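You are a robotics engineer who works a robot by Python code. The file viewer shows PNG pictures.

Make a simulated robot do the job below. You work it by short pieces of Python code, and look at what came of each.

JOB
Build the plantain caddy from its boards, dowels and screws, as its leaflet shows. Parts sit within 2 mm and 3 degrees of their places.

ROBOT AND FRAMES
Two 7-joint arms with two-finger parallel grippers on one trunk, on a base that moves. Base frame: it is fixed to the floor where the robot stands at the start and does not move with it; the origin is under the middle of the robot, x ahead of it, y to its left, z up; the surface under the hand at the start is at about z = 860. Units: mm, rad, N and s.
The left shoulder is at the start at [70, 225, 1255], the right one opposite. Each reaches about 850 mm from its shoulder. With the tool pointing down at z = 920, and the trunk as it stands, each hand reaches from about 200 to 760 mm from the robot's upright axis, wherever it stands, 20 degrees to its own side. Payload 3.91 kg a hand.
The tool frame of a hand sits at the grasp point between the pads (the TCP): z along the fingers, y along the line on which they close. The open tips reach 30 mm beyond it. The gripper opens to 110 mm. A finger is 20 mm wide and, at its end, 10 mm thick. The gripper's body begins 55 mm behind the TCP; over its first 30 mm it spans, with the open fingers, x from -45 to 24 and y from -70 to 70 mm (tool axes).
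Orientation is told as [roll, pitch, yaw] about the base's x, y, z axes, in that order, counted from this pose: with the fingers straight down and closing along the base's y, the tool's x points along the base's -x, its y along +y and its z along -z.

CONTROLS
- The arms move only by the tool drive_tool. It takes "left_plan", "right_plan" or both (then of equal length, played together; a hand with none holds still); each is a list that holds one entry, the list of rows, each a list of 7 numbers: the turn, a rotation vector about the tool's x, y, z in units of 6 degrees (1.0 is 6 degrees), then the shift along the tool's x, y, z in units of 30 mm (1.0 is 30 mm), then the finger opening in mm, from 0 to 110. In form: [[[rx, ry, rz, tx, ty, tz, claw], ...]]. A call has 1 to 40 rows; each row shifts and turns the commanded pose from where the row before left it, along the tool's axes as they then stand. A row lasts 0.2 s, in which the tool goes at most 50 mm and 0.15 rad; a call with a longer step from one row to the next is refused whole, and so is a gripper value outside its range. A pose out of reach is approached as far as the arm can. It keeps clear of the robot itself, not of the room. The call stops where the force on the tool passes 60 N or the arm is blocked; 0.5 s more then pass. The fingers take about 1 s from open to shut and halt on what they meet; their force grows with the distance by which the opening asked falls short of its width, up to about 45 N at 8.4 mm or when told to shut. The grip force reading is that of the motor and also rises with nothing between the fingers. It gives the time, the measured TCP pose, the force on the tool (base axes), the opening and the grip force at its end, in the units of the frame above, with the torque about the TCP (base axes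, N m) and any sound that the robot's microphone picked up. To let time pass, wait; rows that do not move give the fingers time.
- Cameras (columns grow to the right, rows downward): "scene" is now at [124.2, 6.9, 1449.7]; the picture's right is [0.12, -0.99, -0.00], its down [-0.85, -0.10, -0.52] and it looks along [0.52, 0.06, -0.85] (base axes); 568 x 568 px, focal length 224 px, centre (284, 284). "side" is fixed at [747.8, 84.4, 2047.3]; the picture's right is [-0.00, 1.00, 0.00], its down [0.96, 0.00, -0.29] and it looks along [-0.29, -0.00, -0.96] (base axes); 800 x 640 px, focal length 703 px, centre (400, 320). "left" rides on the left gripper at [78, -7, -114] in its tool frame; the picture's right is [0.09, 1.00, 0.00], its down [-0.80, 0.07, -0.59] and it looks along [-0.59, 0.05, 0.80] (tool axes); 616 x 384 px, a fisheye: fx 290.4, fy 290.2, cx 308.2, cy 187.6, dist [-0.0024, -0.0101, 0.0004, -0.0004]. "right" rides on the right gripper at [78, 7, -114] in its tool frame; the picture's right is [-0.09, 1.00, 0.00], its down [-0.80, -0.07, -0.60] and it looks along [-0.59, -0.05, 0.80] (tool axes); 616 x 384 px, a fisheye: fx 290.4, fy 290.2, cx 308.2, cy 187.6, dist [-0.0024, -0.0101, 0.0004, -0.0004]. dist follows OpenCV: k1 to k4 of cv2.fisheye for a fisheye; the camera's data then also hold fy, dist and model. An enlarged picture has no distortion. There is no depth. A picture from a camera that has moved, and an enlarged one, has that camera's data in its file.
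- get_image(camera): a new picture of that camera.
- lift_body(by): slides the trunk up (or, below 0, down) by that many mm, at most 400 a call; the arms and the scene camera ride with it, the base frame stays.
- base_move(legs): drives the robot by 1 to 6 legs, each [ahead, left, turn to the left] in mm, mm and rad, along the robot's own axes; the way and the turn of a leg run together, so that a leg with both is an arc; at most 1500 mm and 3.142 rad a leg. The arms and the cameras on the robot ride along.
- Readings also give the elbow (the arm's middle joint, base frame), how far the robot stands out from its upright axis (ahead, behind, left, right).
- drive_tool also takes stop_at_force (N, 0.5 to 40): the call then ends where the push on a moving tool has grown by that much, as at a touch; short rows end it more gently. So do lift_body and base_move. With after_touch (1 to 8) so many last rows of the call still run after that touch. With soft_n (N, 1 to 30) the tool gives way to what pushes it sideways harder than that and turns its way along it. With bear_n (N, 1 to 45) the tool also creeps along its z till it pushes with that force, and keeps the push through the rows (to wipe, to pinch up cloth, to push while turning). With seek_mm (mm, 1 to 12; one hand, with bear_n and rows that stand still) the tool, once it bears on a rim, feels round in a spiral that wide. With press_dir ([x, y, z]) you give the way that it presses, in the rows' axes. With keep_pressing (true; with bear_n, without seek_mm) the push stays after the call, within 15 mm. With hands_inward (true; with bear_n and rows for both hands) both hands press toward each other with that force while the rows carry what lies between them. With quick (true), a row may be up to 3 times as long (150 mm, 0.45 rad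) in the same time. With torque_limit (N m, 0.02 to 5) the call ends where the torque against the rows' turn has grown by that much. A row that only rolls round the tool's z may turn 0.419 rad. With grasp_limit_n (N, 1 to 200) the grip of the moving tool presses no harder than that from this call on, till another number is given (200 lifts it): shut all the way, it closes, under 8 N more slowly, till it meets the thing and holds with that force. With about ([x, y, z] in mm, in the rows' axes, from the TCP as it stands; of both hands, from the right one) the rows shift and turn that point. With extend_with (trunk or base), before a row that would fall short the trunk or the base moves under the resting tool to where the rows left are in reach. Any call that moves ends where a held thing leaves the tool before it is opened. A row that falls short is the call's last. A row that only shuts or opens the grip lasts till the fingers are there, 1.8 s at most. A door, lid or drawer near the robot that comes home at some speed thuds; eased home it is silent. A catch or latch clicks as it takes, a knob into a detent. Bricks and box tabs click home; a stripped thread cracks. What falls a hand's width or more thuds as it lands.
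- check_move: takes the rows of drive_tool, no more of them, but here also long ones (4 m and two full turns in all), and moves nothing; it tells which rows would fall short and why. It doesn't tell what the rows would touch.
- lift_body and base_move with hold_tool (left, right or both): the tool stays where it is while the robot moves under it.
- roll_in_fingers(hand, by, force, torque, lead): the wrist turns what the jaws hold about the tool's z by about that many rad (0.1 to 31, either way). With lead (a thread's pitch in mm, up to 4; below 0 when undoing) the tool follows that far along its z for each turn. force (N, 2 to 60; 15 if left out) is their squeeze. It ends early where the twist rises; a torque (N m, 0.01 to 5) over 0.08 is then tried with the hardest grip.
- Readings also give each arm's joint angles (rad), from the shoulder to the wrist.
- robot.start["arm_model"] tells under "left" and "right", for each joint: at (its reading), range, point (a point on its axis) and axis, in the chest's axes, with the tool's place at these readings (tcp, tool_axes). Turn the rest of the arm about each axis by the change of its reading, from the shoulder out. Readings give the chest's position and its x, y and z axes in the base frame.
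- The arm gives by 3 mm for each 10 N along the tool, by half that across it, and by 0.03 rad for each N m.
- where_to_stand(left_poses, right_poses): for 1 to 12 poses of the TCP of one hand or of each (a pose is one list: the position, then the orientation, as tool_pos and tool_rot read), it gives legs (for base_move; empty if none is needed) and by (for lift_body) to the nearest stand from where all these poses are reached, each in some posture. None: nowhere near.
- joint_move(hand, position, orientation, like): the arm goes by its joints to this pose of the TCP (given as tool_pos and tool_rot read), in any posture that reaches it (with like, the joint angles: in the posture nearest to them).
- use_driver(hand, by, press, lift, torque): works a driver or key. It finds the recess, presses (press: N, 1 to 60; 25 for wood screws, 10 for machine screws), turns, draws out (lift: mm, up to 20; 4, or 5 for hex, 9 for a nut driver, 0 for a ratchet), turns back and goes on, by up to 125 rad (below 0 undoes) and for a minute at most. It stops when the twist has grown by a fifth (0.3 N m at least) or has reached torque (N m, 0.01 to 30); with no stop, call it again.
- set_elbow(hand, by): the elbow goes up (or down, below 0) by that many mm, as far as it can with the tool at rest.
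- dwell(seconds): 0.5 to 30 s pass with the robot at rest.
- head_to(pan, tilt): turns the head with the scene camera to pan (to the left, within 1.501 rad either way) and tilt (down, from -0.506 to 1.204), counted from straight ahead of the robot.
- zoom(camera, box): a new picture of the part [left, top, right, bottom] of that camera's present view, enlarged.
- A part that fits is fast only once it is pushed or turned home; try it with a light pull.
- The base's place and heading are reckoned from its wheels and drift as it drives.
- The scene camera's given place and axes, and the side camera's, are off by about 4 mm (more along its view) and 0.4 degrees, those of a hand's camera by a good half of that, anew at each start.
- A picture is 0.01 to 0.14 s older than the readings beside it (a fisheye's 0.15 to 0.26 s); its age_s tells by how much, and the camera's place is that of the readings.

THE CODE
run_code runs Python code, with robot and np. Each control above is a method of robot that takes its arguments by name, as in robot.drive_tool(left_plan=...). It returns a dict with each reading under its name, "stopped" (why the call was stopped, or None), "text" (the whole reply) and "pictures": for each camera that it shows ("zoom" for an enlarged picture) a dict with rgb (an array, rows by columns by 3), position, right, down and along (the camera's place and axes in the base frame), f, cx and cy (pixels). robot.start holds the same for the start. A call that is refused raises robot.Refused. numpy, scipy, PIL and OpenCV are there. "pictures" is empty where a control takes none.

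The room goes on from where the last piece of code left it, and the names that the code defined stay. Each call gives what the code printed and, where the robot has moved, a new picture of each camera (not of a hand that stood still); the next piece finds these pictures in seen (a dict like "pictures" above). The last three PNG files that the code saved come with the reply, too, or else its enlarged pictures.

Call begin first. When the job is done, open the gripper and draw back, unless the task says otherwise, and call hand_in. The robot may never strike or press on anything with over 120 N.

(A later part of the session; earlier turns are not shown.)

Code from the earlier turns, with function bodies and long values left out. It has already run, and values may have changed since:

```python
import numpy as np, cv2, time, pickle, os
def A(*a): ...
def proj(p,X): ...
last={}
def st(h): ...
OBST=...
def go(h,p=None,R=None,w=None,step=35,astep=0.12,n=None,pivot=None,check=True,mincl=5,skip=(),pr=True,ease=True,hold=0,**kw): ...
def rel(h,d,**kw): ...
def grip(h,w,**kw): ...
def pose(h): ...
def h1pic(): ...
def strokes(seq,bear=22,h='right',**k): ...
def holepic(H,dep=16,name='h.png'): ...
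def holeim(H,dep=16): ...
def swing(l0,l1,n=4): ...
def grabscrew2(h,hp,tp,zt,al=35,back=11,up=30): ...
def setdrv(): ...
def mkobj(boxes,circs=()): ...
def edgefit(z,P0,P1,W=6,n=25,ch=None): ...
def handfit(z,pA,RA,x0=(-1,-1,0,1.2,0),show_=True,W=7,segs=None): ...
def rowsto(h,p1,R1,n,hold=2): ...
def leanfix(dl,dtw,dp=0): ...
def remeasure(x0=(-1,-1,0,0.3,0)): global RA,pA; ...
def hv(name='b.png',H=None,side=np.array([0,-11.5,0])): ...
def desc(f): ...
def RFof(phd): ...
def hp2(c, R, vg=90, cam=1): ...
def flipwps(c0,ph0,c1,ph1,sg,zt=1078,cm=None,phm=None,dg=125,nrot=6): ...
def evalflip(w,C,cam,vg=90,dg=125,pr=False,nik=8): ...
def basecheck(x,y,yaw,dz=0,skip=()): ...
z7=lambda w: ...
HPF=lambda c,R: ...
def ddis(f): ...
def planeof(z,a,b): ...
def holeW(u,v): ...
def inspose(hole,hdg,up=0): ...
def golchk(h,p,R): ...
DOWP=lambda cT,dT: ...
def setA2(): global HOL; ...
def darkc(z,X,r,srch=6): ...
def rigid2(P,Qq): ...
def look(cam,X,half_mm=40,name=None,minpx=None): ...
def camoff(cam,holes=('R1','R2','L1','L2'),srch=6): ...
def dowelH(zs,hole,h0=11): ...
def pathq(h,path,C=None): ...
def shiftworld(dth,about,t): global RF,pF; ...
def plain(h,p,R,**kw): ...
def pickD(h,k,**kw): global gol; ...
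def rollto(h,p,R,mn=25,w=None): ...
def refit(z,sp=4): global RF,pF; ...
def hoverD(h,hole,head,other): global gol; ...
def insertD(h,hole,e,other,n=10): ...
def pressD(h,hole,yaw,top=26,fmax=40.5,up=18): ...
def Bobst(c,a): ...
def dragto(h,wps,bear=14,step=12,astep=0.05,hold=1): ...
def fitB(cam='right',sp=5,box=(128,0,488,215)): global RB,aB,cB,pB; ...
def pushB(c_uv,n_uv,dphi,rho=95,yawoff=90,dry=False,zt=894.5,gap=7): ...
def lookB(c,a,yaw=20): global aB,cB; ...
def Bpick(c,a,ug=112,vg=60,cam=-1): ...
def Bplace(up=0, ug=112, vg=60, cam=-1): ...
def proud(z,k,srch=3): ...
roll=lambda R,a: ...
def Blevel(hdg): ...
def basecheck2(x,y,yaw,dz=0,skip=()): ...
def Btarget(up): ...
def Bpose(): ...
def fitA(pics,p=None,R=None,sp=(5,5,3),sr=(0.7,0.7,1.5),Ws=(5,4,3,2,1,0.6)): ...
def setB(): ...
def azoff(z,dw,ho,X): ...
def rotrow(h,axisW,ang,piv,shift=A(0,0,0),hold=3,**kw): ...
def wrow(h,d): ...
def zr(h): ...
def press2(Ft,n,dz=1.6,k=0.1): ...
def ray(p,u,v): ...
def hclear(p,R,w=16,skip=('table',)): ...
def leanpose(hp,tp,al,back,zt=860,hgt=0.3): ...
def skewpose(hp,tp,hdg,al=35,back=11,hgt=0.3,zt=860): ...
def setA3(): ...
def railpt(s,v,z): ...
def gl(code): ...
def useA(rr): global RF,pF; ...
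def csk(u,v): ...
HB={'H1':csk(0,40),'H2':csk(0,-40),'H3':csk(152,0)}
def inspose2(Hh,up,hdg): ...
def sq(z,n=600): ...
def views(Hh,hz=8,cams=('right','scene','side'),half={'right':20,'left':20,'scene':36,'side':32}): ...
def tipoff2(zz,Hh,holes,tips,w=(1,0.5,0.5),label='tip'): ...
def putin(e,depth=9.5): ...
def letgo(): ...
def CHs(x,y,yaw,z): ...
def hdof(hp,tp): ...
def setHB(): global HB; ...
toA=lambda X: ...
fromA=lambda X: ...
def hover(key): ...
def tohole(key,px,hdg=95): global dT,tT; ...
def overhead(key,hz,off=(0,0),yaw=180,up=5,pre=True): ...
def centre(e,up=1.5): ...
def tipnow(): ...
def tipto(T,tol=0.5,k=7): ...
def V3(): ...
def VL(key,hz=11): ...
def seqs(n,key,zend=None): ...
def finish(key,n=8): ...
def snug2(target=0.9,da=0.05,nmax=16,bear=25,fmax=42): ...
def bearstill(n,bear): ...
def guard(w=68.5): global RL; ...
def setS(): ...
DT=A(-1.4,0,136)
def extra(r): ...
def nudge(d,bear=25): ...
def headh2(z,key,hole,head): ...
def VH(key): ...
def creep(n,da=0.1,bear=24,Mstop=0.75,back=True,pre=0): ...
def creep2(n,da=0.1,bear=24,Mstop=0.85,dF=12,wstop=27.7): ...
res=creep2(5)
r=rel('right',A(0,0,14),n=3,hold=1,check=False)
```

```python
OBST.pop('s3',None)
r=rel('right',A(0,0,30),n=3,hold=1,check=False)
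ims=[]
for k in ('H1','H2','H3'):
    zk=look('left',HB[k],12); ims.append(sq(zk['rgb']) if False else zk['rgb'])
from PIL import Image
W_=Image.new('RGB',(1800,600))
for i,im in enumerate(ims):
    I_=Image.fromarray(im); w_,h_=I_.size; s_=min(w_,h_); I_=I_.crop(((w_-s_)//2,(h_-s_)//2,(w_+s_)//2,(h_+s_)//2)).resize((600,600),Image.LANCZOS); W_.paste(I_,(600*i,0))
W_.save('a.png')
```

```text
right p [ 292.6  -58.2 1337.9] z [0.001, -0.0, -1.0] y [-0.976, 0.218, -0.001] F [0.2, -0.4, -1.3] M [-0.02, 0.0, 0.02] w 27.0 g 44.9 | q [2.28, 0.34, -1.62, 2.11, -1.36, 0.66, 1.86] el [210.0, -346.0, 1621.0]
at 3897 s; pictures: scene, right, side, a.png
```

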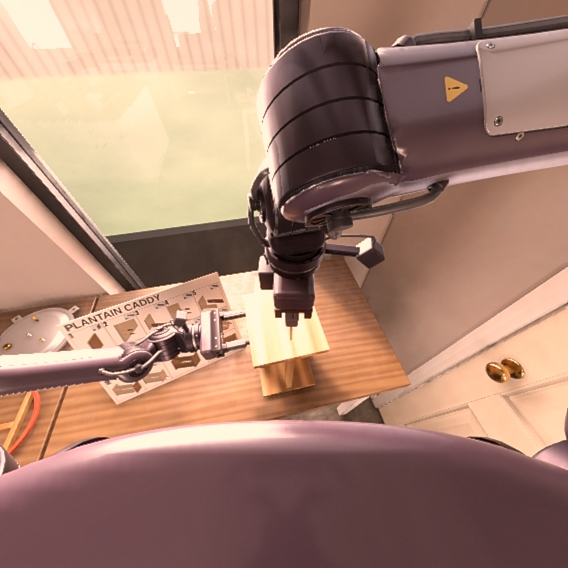

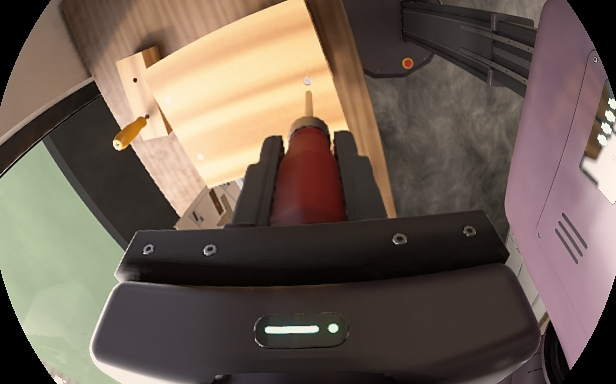

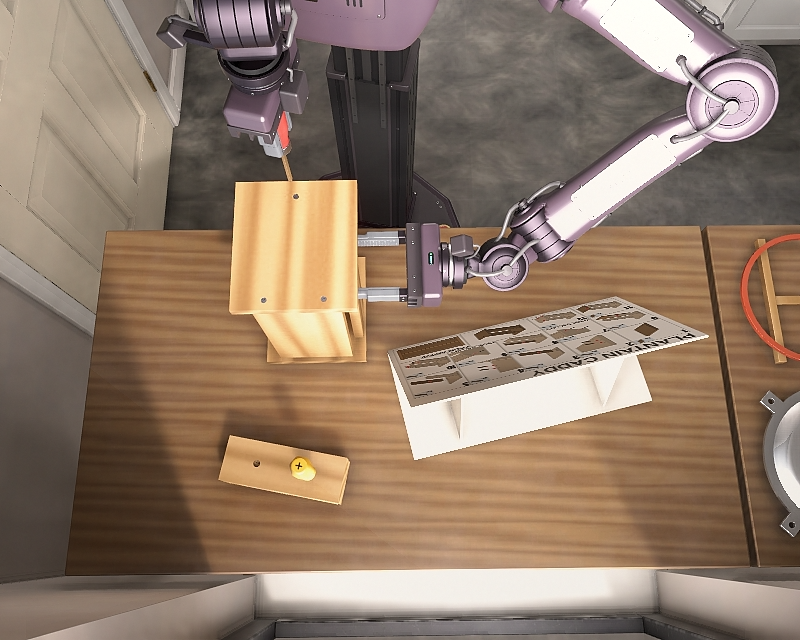

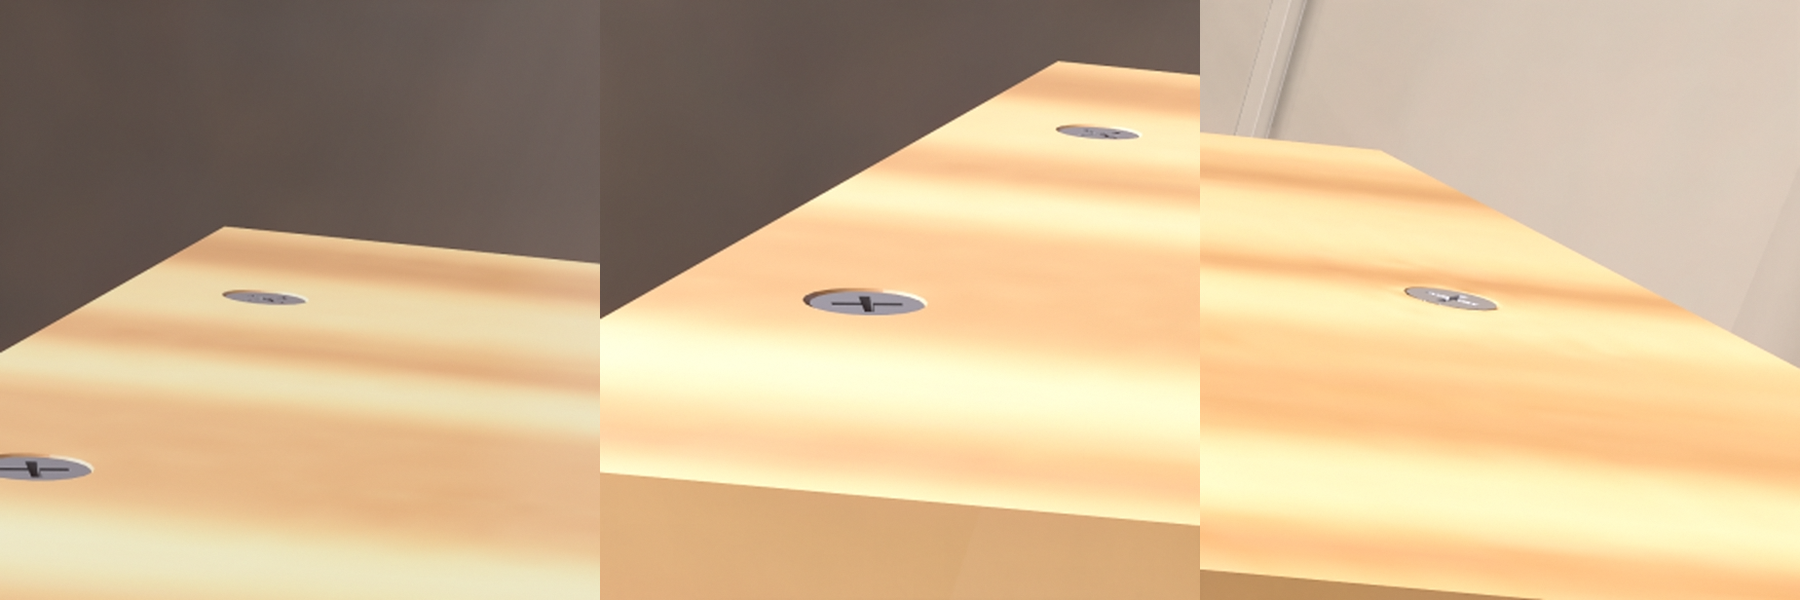

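```python
def cropat(zk,X,hw,hh,S=900):
    u,v=proj(zk,X)[:2] if np.ndim(proj(zk,X))==1 else proj(zk,X)[0][:2]
    d=np.linalg.norm(np.array(zk['position'])-X); s=zk['f']/d
    I_=Image.fromarray(zk['rgb']).crop((int(u-hw*s),int(v-hh*s),int(u+hw*s),int(v+hh*s)))
    return I_.resize((S,int(S*hh/hw)),Image.BICUBIC), s
W_=Image.new('RGB',(1800,900))
for i,k in enumerate(('H1','H2','H3')):
    zk=look('left',HB[k],12); I_,s=cropat(zk,HB[k],9,4.5); W_.paste(I_,(900*(i%2),450*(i//2))); print(k,s, np.degrees(np.arcsin((zk['position'][2]-1162)/np.linalg.norm(zk['position']-HB[k]))))
zk=look('left',HB['H3']+A(0,8,-18),25); I_,s=cropat(zk,HB['H3']+A(0,8,-18),40,20); W_.paste(I_,(900,450))
W_.save('a.png')
```

```text
H1 8.721980915835392 8.338983600706023
H2 12.284744523362532 11.786839302055268
H3 9.585154204631209 9.171045212912043
at 3897 s; pictures: a.png
```

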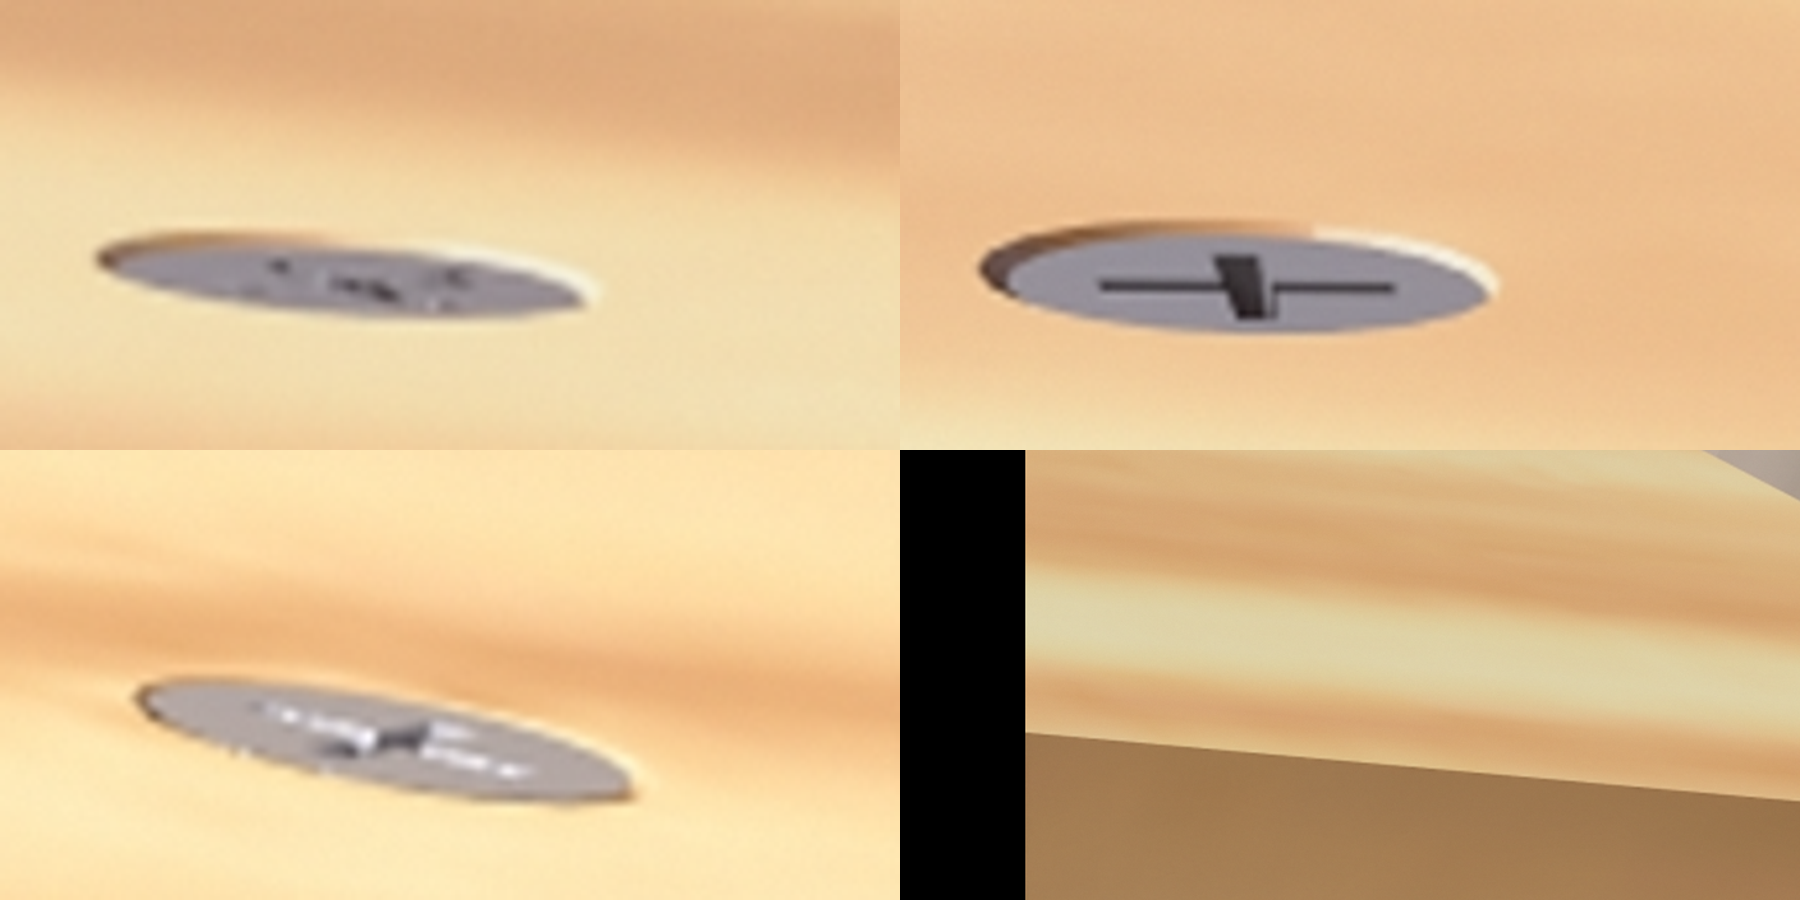

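```python
p,Rn=pose('right')
Th=A(293.8,-57.0,1162.0)
go('right',Th+A(0,0,6)-Rn@DT,Rn,n=5,hold=2,check=False,stop_at_force=6)
tipto(Th+A(0,0,3.5),tol=0.6,k=6)
Xh=HB['H3']+A(0,0,0)
zz=V3(); print(tipnow()-Th)
```

```text
right p [ 294.   -59.1 1303.3] z [0.001, -0.0, -1.0] y [-0.976, 0.218, -0.001] F [-0.1, 0.9, -1.0] M [0.04, 0.01, 0.02] w 27.0 g 44.5 | q [2.32, 0.32, -1.75, 2.16, -1.2, 0.61, 1.92] el [206.0, -338.0, 1628.0] 
[ 0.64 -0.76  1.8 ] [-1.06  0.64 -0.8 ] [ 0.64  0.14 -1.2 ] [-0.06  0.34  1.5 ] [ 0.64 -2.16 -1.1 ] [-1.36  2.24  1.5 ] 
[ 0.44 -0.57  2.97]
at 3905 s; pictures: scene, right, left, side, a.png
```

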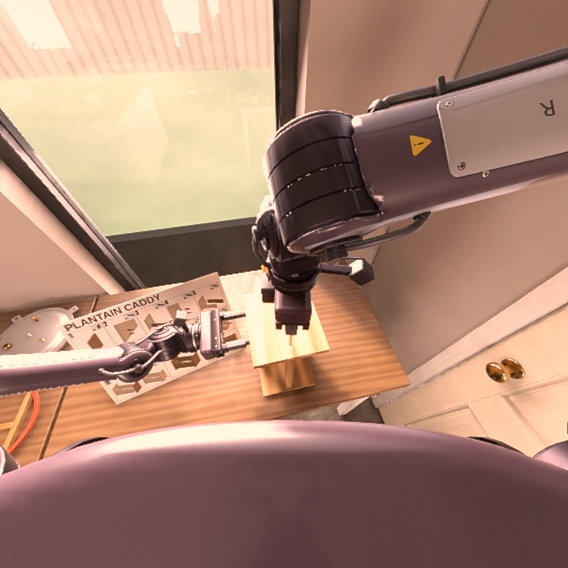

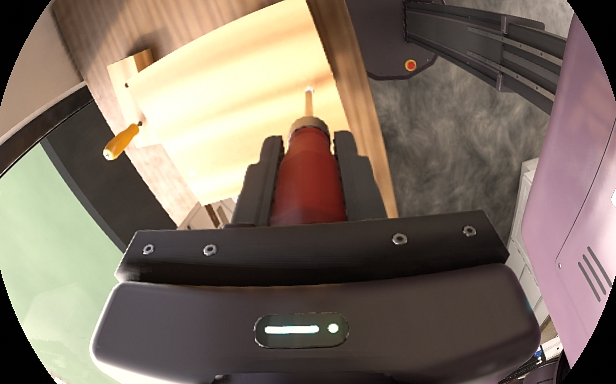

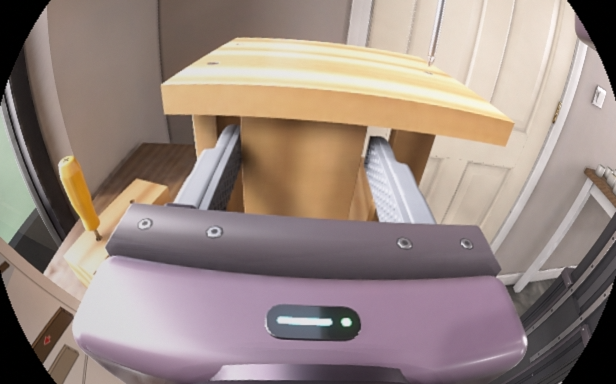

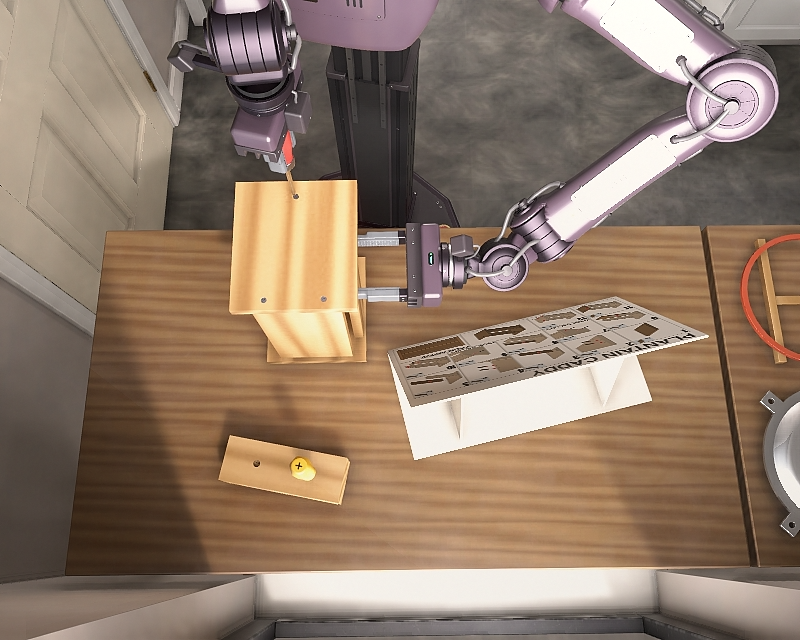

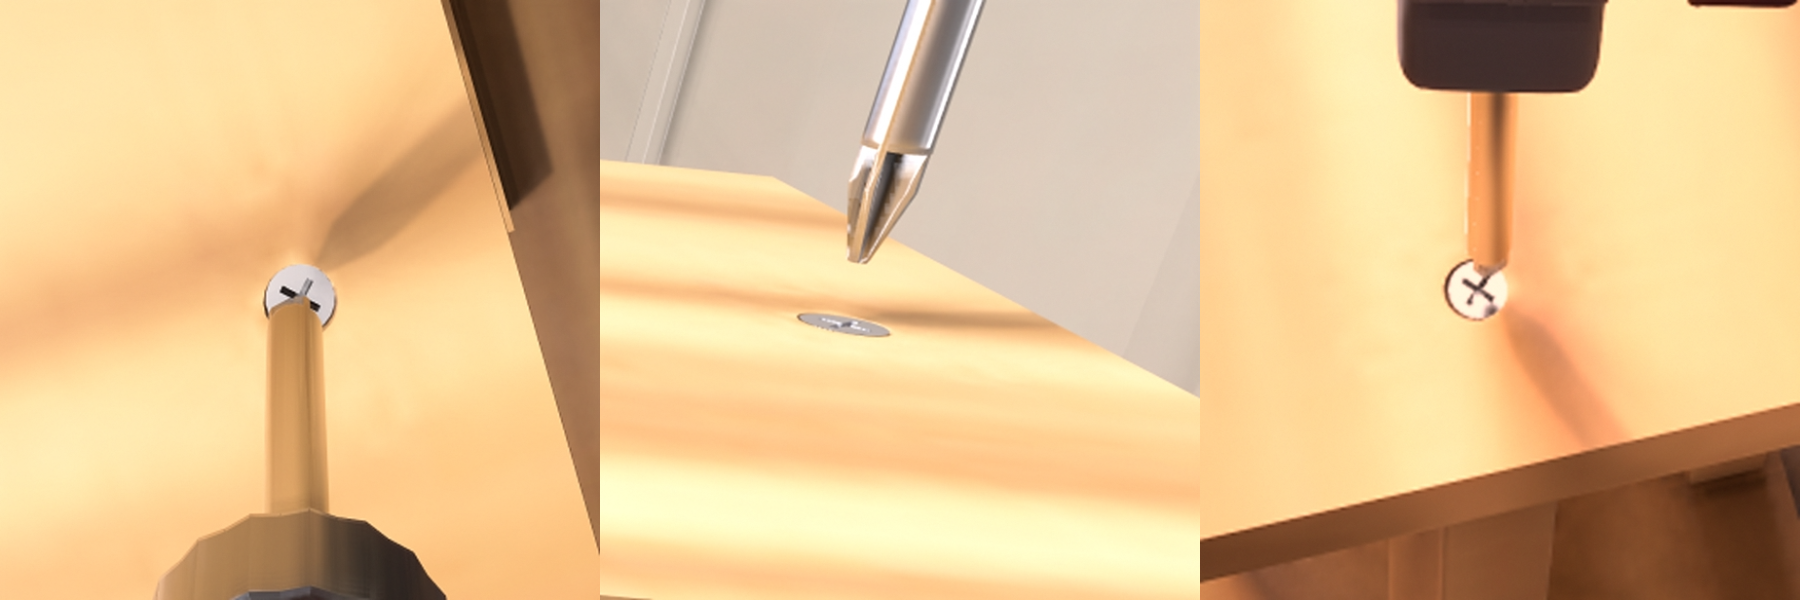

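```python
e=tipoff2(zz,Xh,[(300,298),(243,325),(278,290)],[(297,300),(257,262),(287,274)],w=(0.6,1,0.6))
Th=tipnow()-e; print(Th)
tipto(Th+A(0,0,2.3),tol=0.6,k=9)
zz=V3(); print(tipnow()-Th)
```

```text
tip [ 0.02 -1.24  4.93] res [0.13, 0.13, 0.21]
[ 294.22  -56.33 1160.04]
[ 0.02 -1.24  2.63] [ 1.41 -1.23  1.06] [-1.29  0.27 -0.84] [0.31 0.87 1.86] [ 0.61 -1.23 -1.64] [-0.19  1.57  0.96] [-0.09  0.57 -0.44] 
[-0.43 -0.47  1.96]
at 3912 s; pictures: scene, right, side, a.png
```

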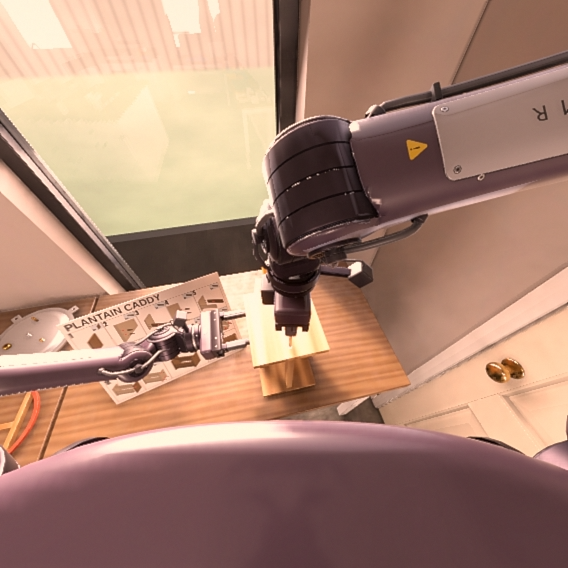

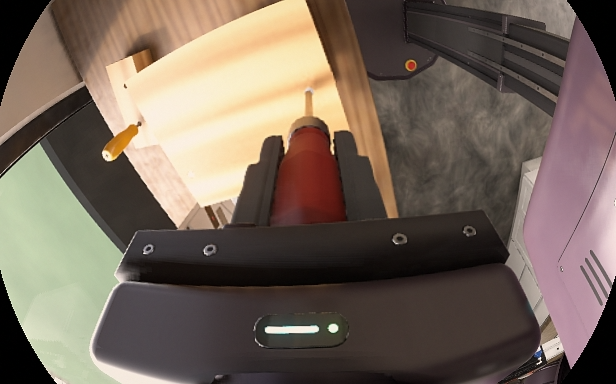

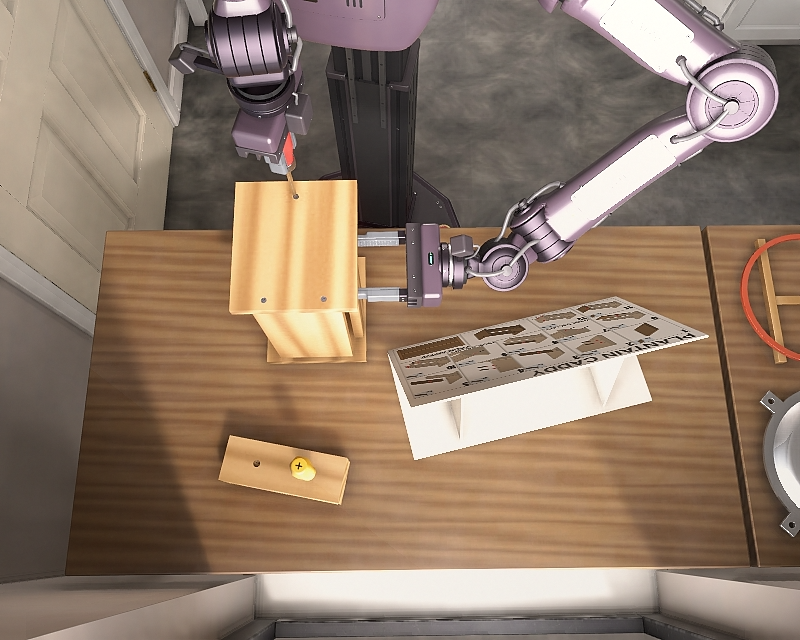

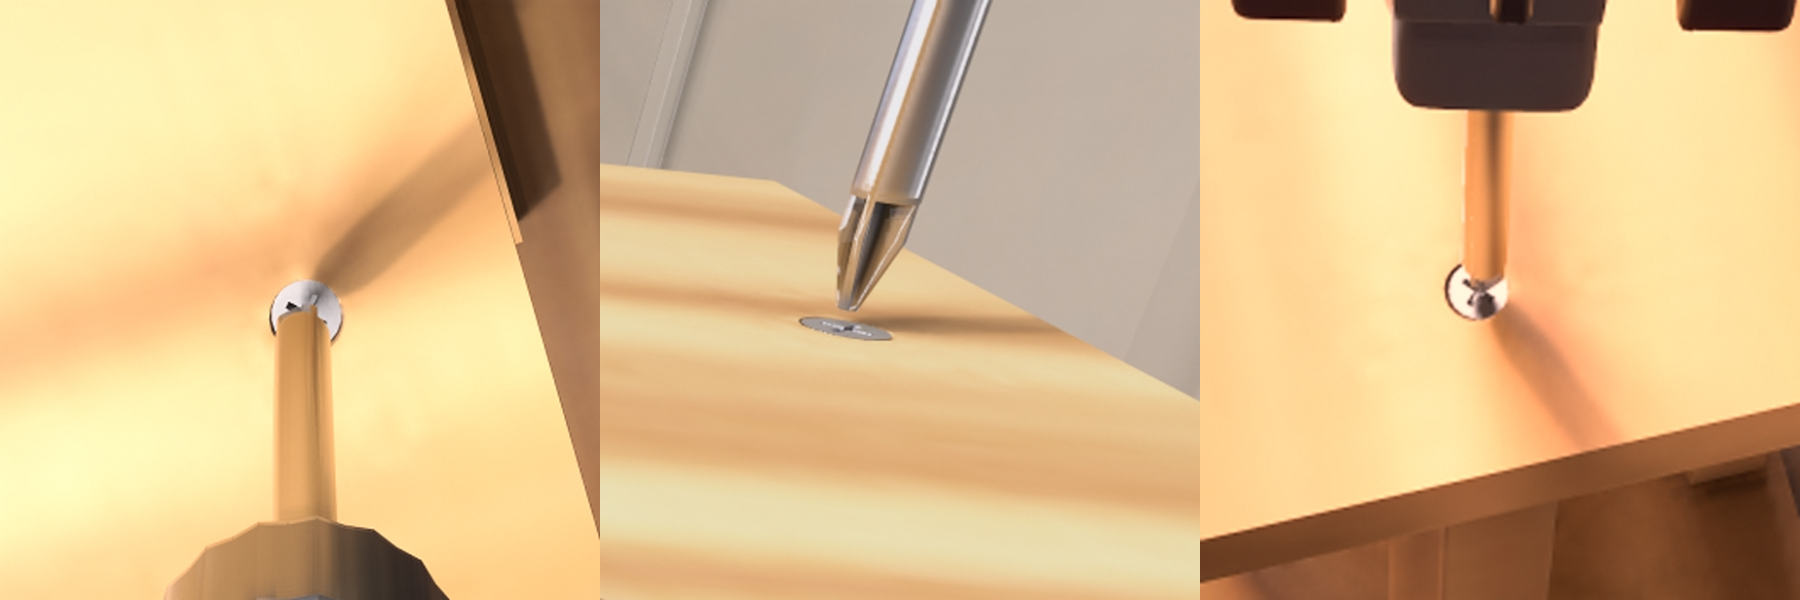

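```python
r=rel('right',A(0,0.5,-5.5),n=6,hold=1,check=False,stop_at_force=4)
print(tipnow()-Th)
zz=V3()
```

```text
right p [ 293.4  -57.5 1293.6] z [0.003, -0.001, -1.0] y [-0.976, 0.218, -0.003] F [0.4, -0.2, 1.8] M [-0.01, -0.06, -0.01] w 27.0 g 45.1 | q [2.3, 0.31, -1.76, 2.16, -1.19, 0.59, 1.93] el [210.0, -338.0, 1625.0] 
[-0.12  0.11 -2.44]
at 3913 s; pictures: scene, right, side, a.png
```

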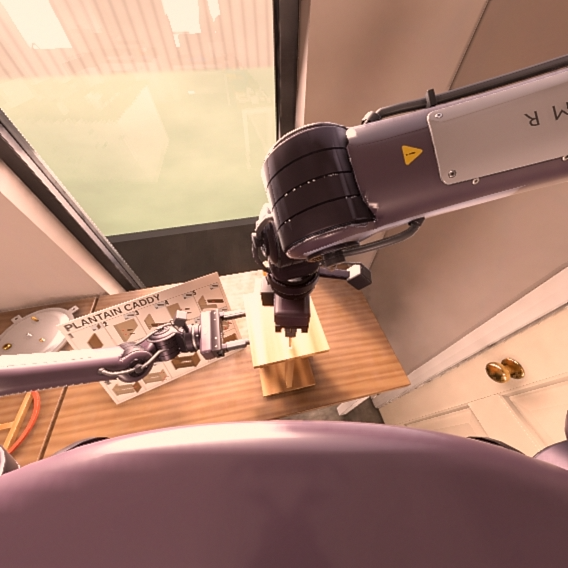

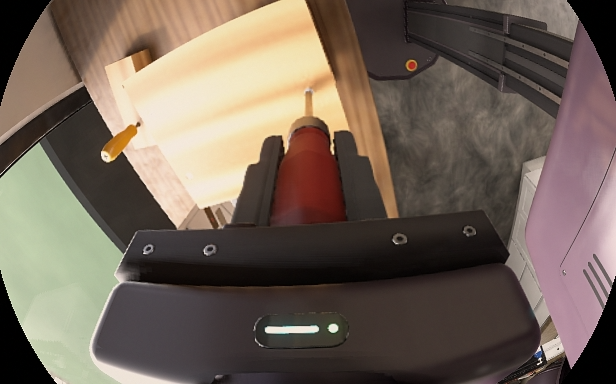

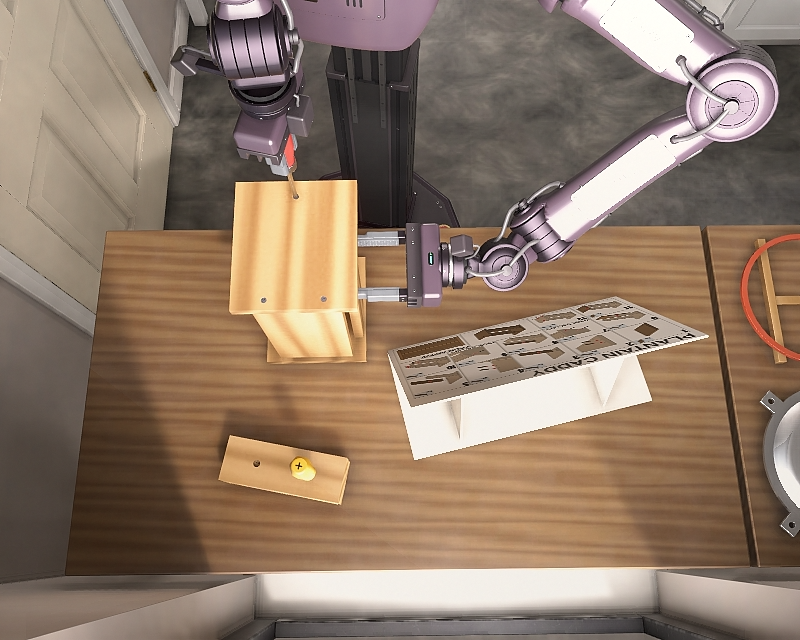

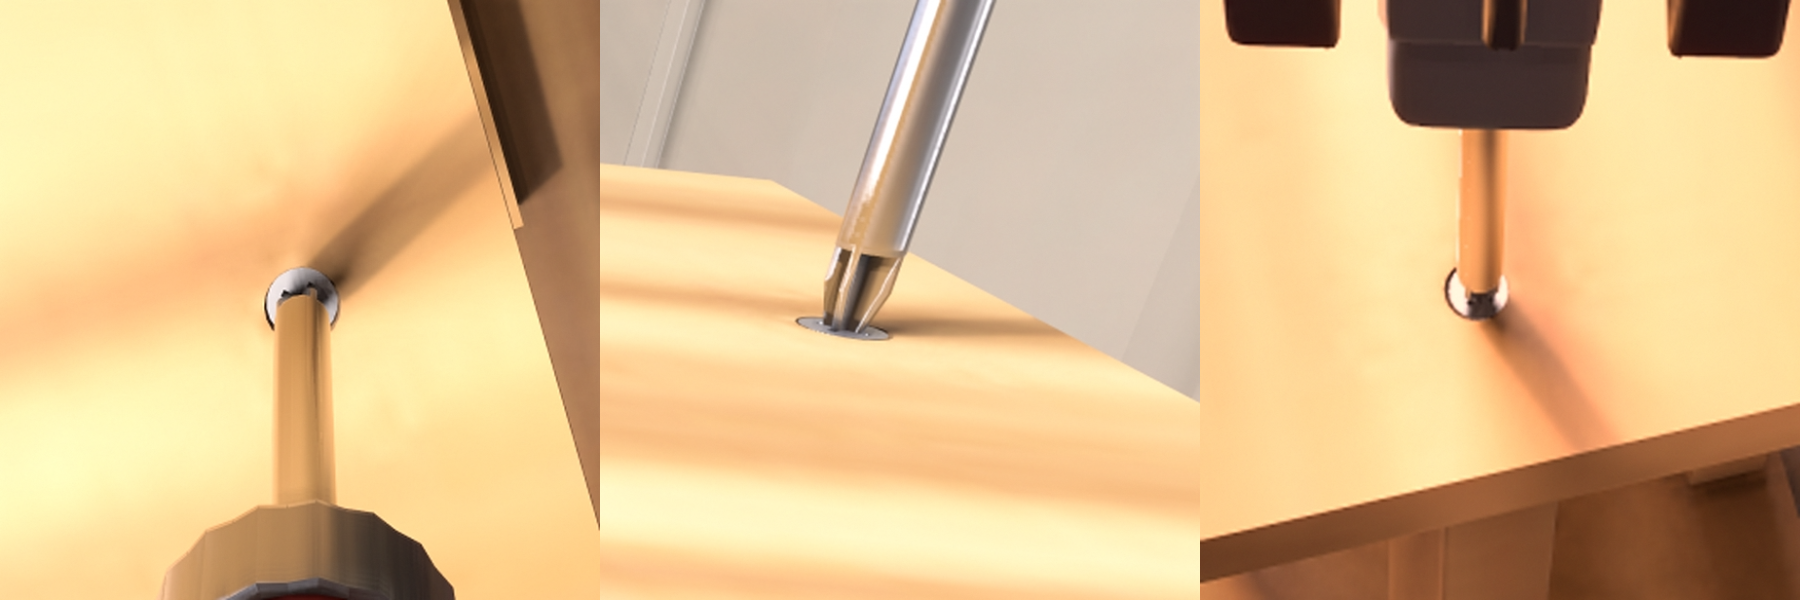

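```python
strokes([(0,4),(-1.6,7),(0,3)],bear=24)
def headzoom(k='H3'):
    zk=look('left',HB[k],12); return cropat(zk,HB[k],9,4.5)[0]
I0=headzoom()
res=creep2(5,bear=28)
print(res)
I1=headzoom()
W_=Image.new('RGB',(1800,450)); W_.paste(I0,(0,0)); W_.paste(I1,(900,0)); W_.save('a.png')
```

```text
right p [ 293.5  -57.2 1293.6] z [-0.003, -0.006, -1.0] y [-0.195, -0.981, 0.007] F [-0.8, -0.7, 21.9] M [-0.17, 0.17, 0.0] w 27.0 g 45.2 | q [2.4, 0.28, -1.86, 2.16, -1.08, 0.64, 0.36] el [194.0, -328.0, 1647.0] 
0.44 M -0.02 F [-1.2 -1.9 29. ] w 27.0 L [ 0.9 -0.7 -0.3] 0.05
0.53 M 0.61 F [ 0.  -0.6 22.8] w 27.0 L [2.4 0.3 0.7] 0.04
0.61 M 0.8 F [-1.4 -1.6 26.1] w 26.9 L [ 3.1  0.6 -0.9] 0.03
0.72 M 0.66 F [-0.5  0.  27.2] w 26.9 L [ 1.8 -1.  -0.4] 0.03
0.81 M 1.39 F [ 0.8 -3.1 27.8] w 27.0 L [ 0.7 -0.4  0.7] 0.0
True
at 3921 s; pictures: scene, right, left, side, a.png
```

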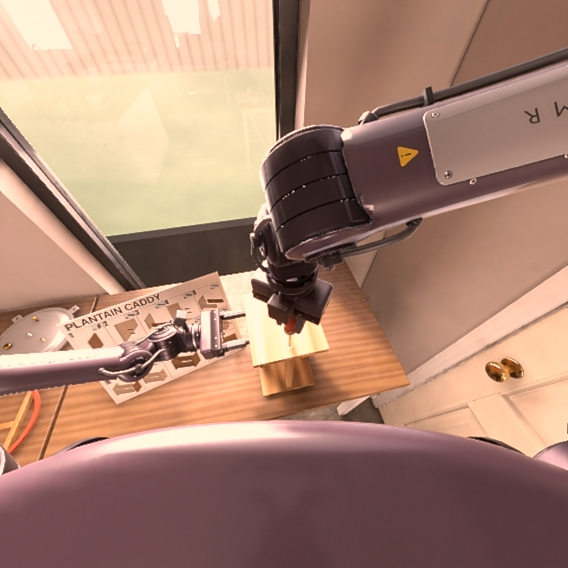

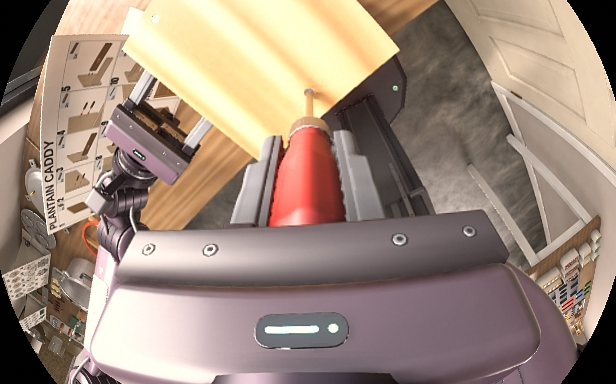

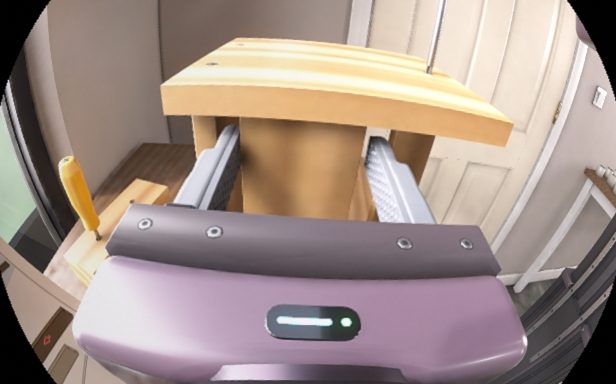

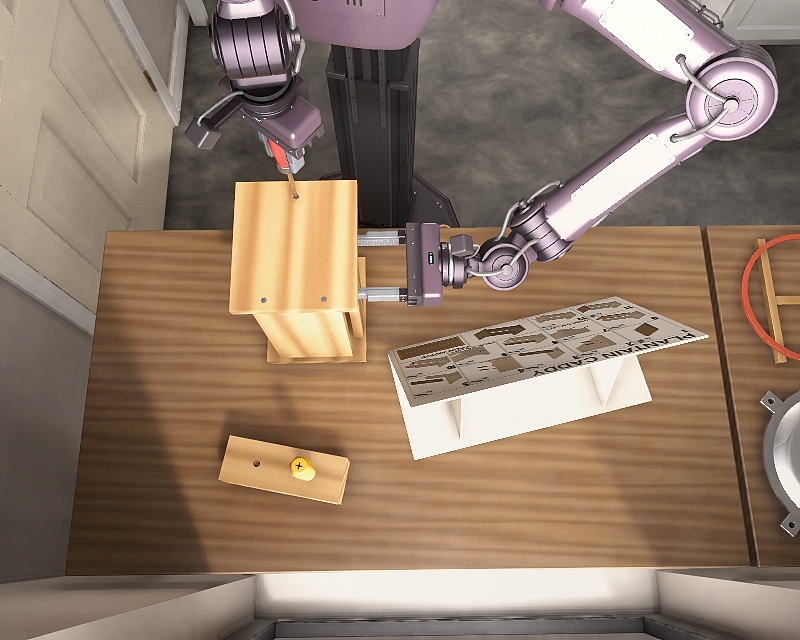

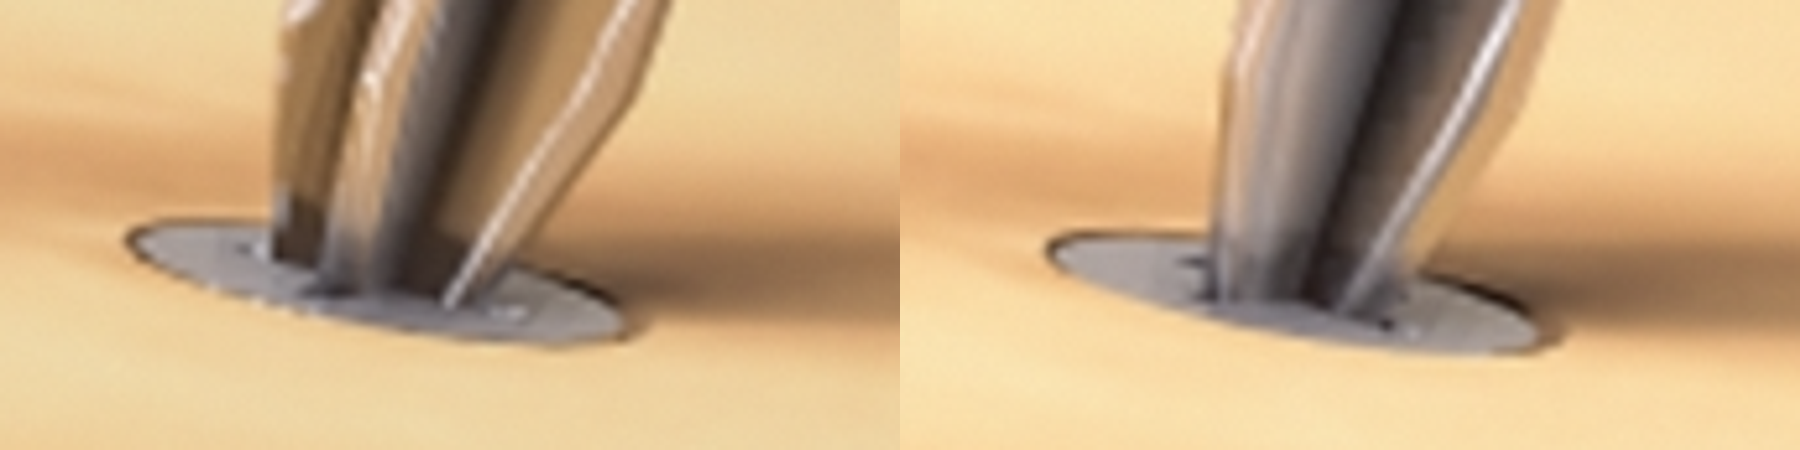

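```python
r=strokes([(-0.15,1),(0,2)],bear=4)
r=rel('right',A(0,0,14),n=3,hold=1,check=False)
print(r.get('heard'))
r=rel('right',A(0,0,45),n=3,hold=1,check=False)
W_=Image.new('RGB',(1800,900))
for i,k in enumerate(('H1','H2','H3')): W_.paste(headzoom(k),(900*(i%2),450*(i//2)))
W_.save('a.png'); st('left')
```

```text
right p [ 294.4  -58.2 1293.2] z [0.002, -0.001, -1.0] y [-0.515, -0.857, 0.0] F [1.1, 0.3, 3.5] M [0.03, -0.11, -0.02] w 27.0 g 45.3 | q [2.35, 0.3, -1.8, 2.17, -1.14, 0.61, 0.69] el [202.0, -334.0, 1632.0] 
right p [ 294.2  -56.8 1305.6] z [-0.002, -0.003, -1.0] y [-0.515, -0.857, 0.004] F [0.4, 0.2, -1.2] M [-0.01, -0.01, -0.05] w 27.0 g 45.5 | q [2.37, 0.31, -1.79, 2.15, -1.16, 0.65, 0.68] el [196.0, -334.0, 1638.0] 
None
right p [ 293.2  -59.1 1352.3] z [-0.002, -0.003, -1.0] y [-0.515, -0.857, 0.004] F [0.6, 0.7, -0.6] M [0.01, -0.04, 0.0] w 26.9 g 44.6 | q [2.45, 0.33, -1.74, 2.1, -1.22, 0.78, 0.62] el [176.0, -339.0, 1652.0] 
left p [ 382.09   43.24 1122.73] z [0.036, -0.999, -0.001] y [-0.999, -0.036, -0.001] F [-0.1, 0.4, 0.6] M [0.01, -0.02, 0.02] w 69.0 g 0.0 | q [1.1, 1.18, -2.11, 1.9, 0.5, 0.7, -2.16] el [254.0, 463.0, 1361.0]
at 3924 s; pictures: scene, right, left, side, a.png
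```

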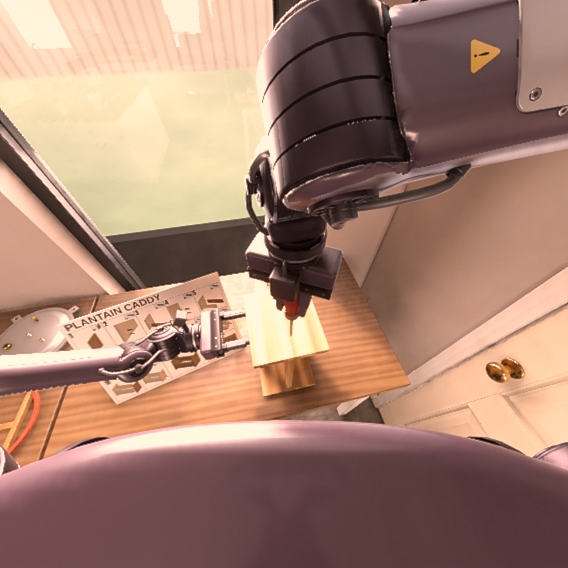

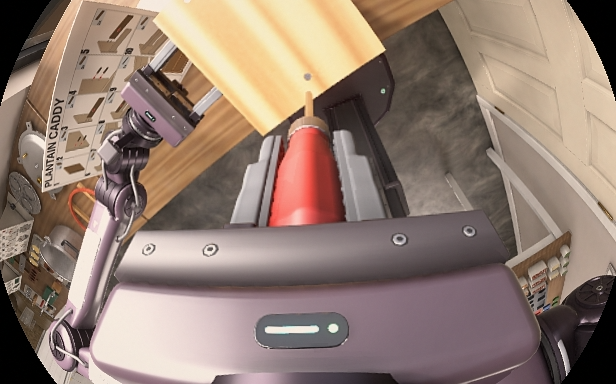

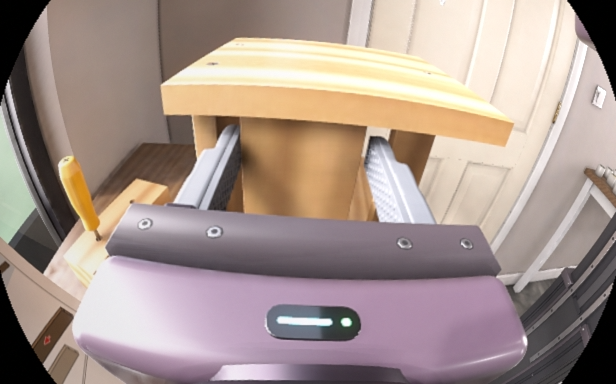

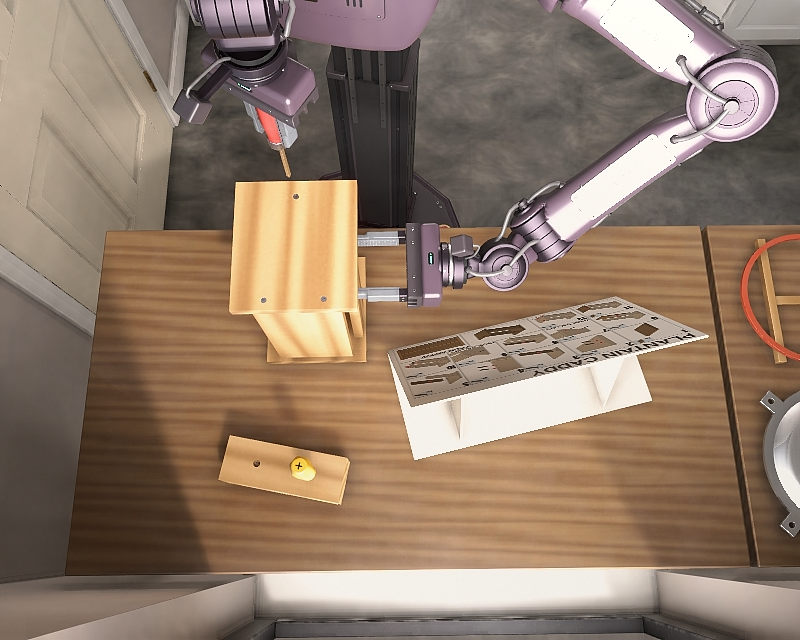

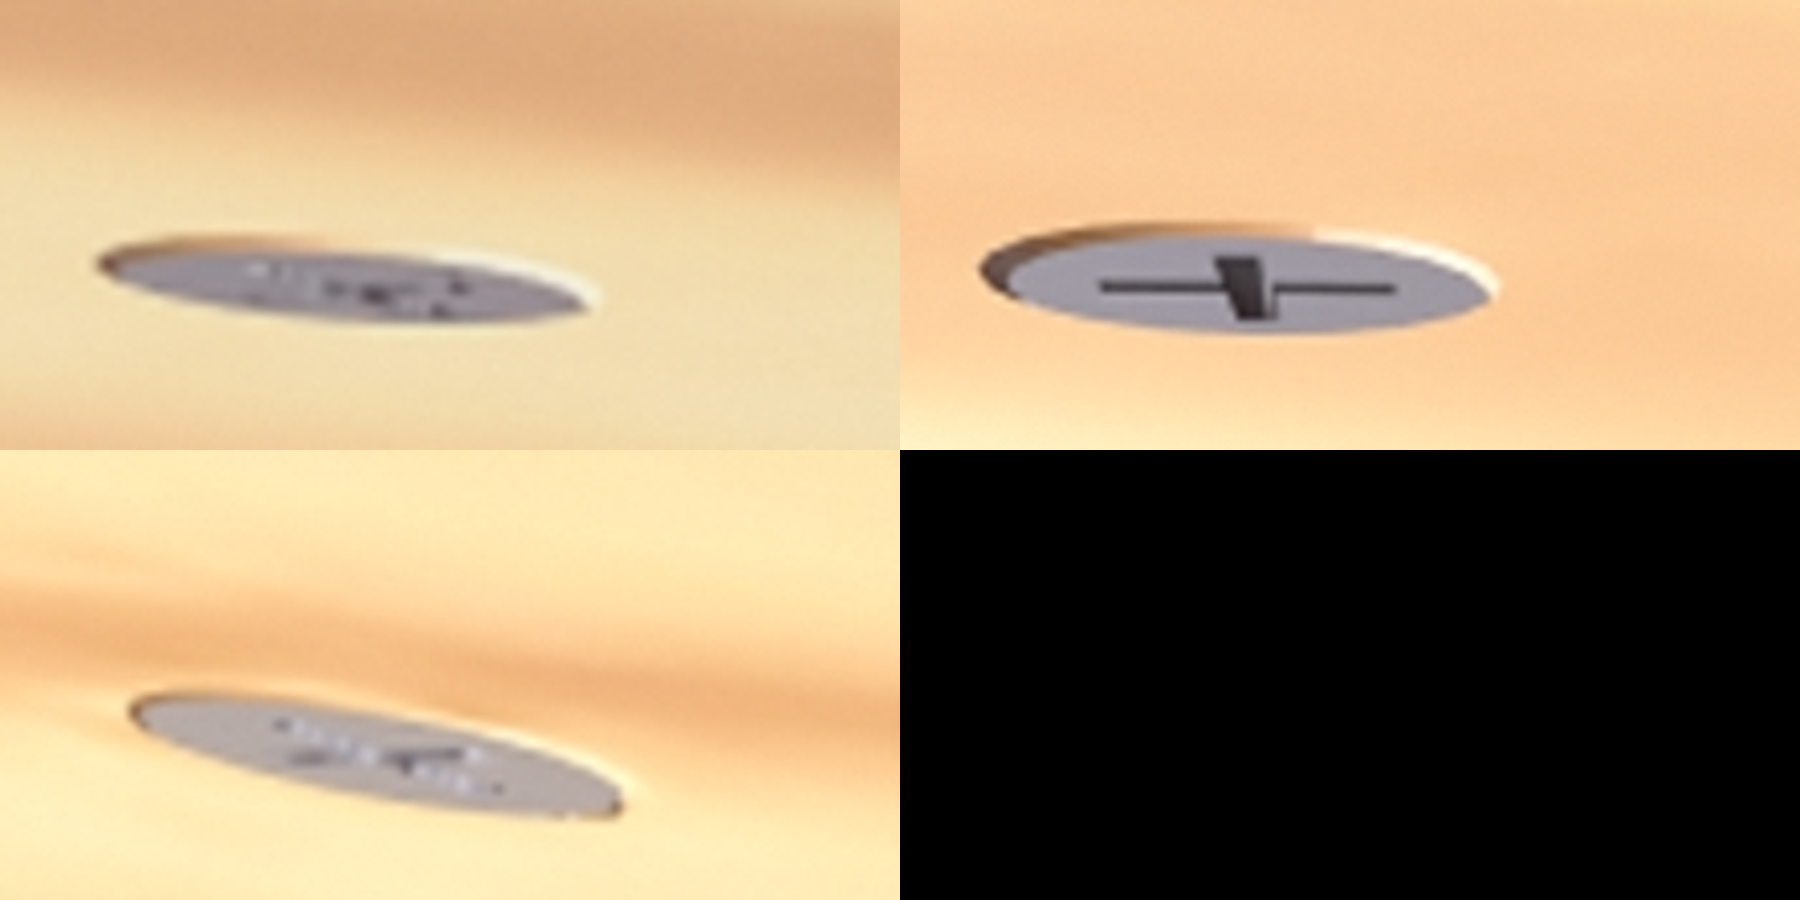

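```python
grip('left',80)
p,Rl=pose('left')
pb=p-Rl[:,2]*85
r=go('left',pb,Rl,step=15,hold=1,check=False,stop_at_force=6)
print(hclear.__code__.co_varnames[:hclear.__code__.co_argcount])
st('left')
```

```text
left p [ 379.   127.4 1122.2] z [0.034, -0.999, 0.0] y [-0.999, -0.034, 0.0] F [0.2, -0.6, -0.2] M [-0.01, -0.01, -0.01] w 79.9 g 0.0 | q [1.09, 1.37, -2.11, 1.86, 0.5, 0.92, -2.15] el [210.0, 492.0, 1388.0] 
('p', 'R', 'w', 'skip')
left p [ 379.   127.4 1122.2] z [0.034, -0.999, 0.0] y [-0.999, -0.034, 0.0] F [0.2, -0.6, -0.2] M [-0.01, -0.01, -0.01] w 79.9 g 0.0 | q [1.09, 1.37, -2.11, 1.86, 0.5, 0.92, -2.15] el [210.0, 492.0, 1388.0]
at 3929 s; pictures: scene, left, side
```

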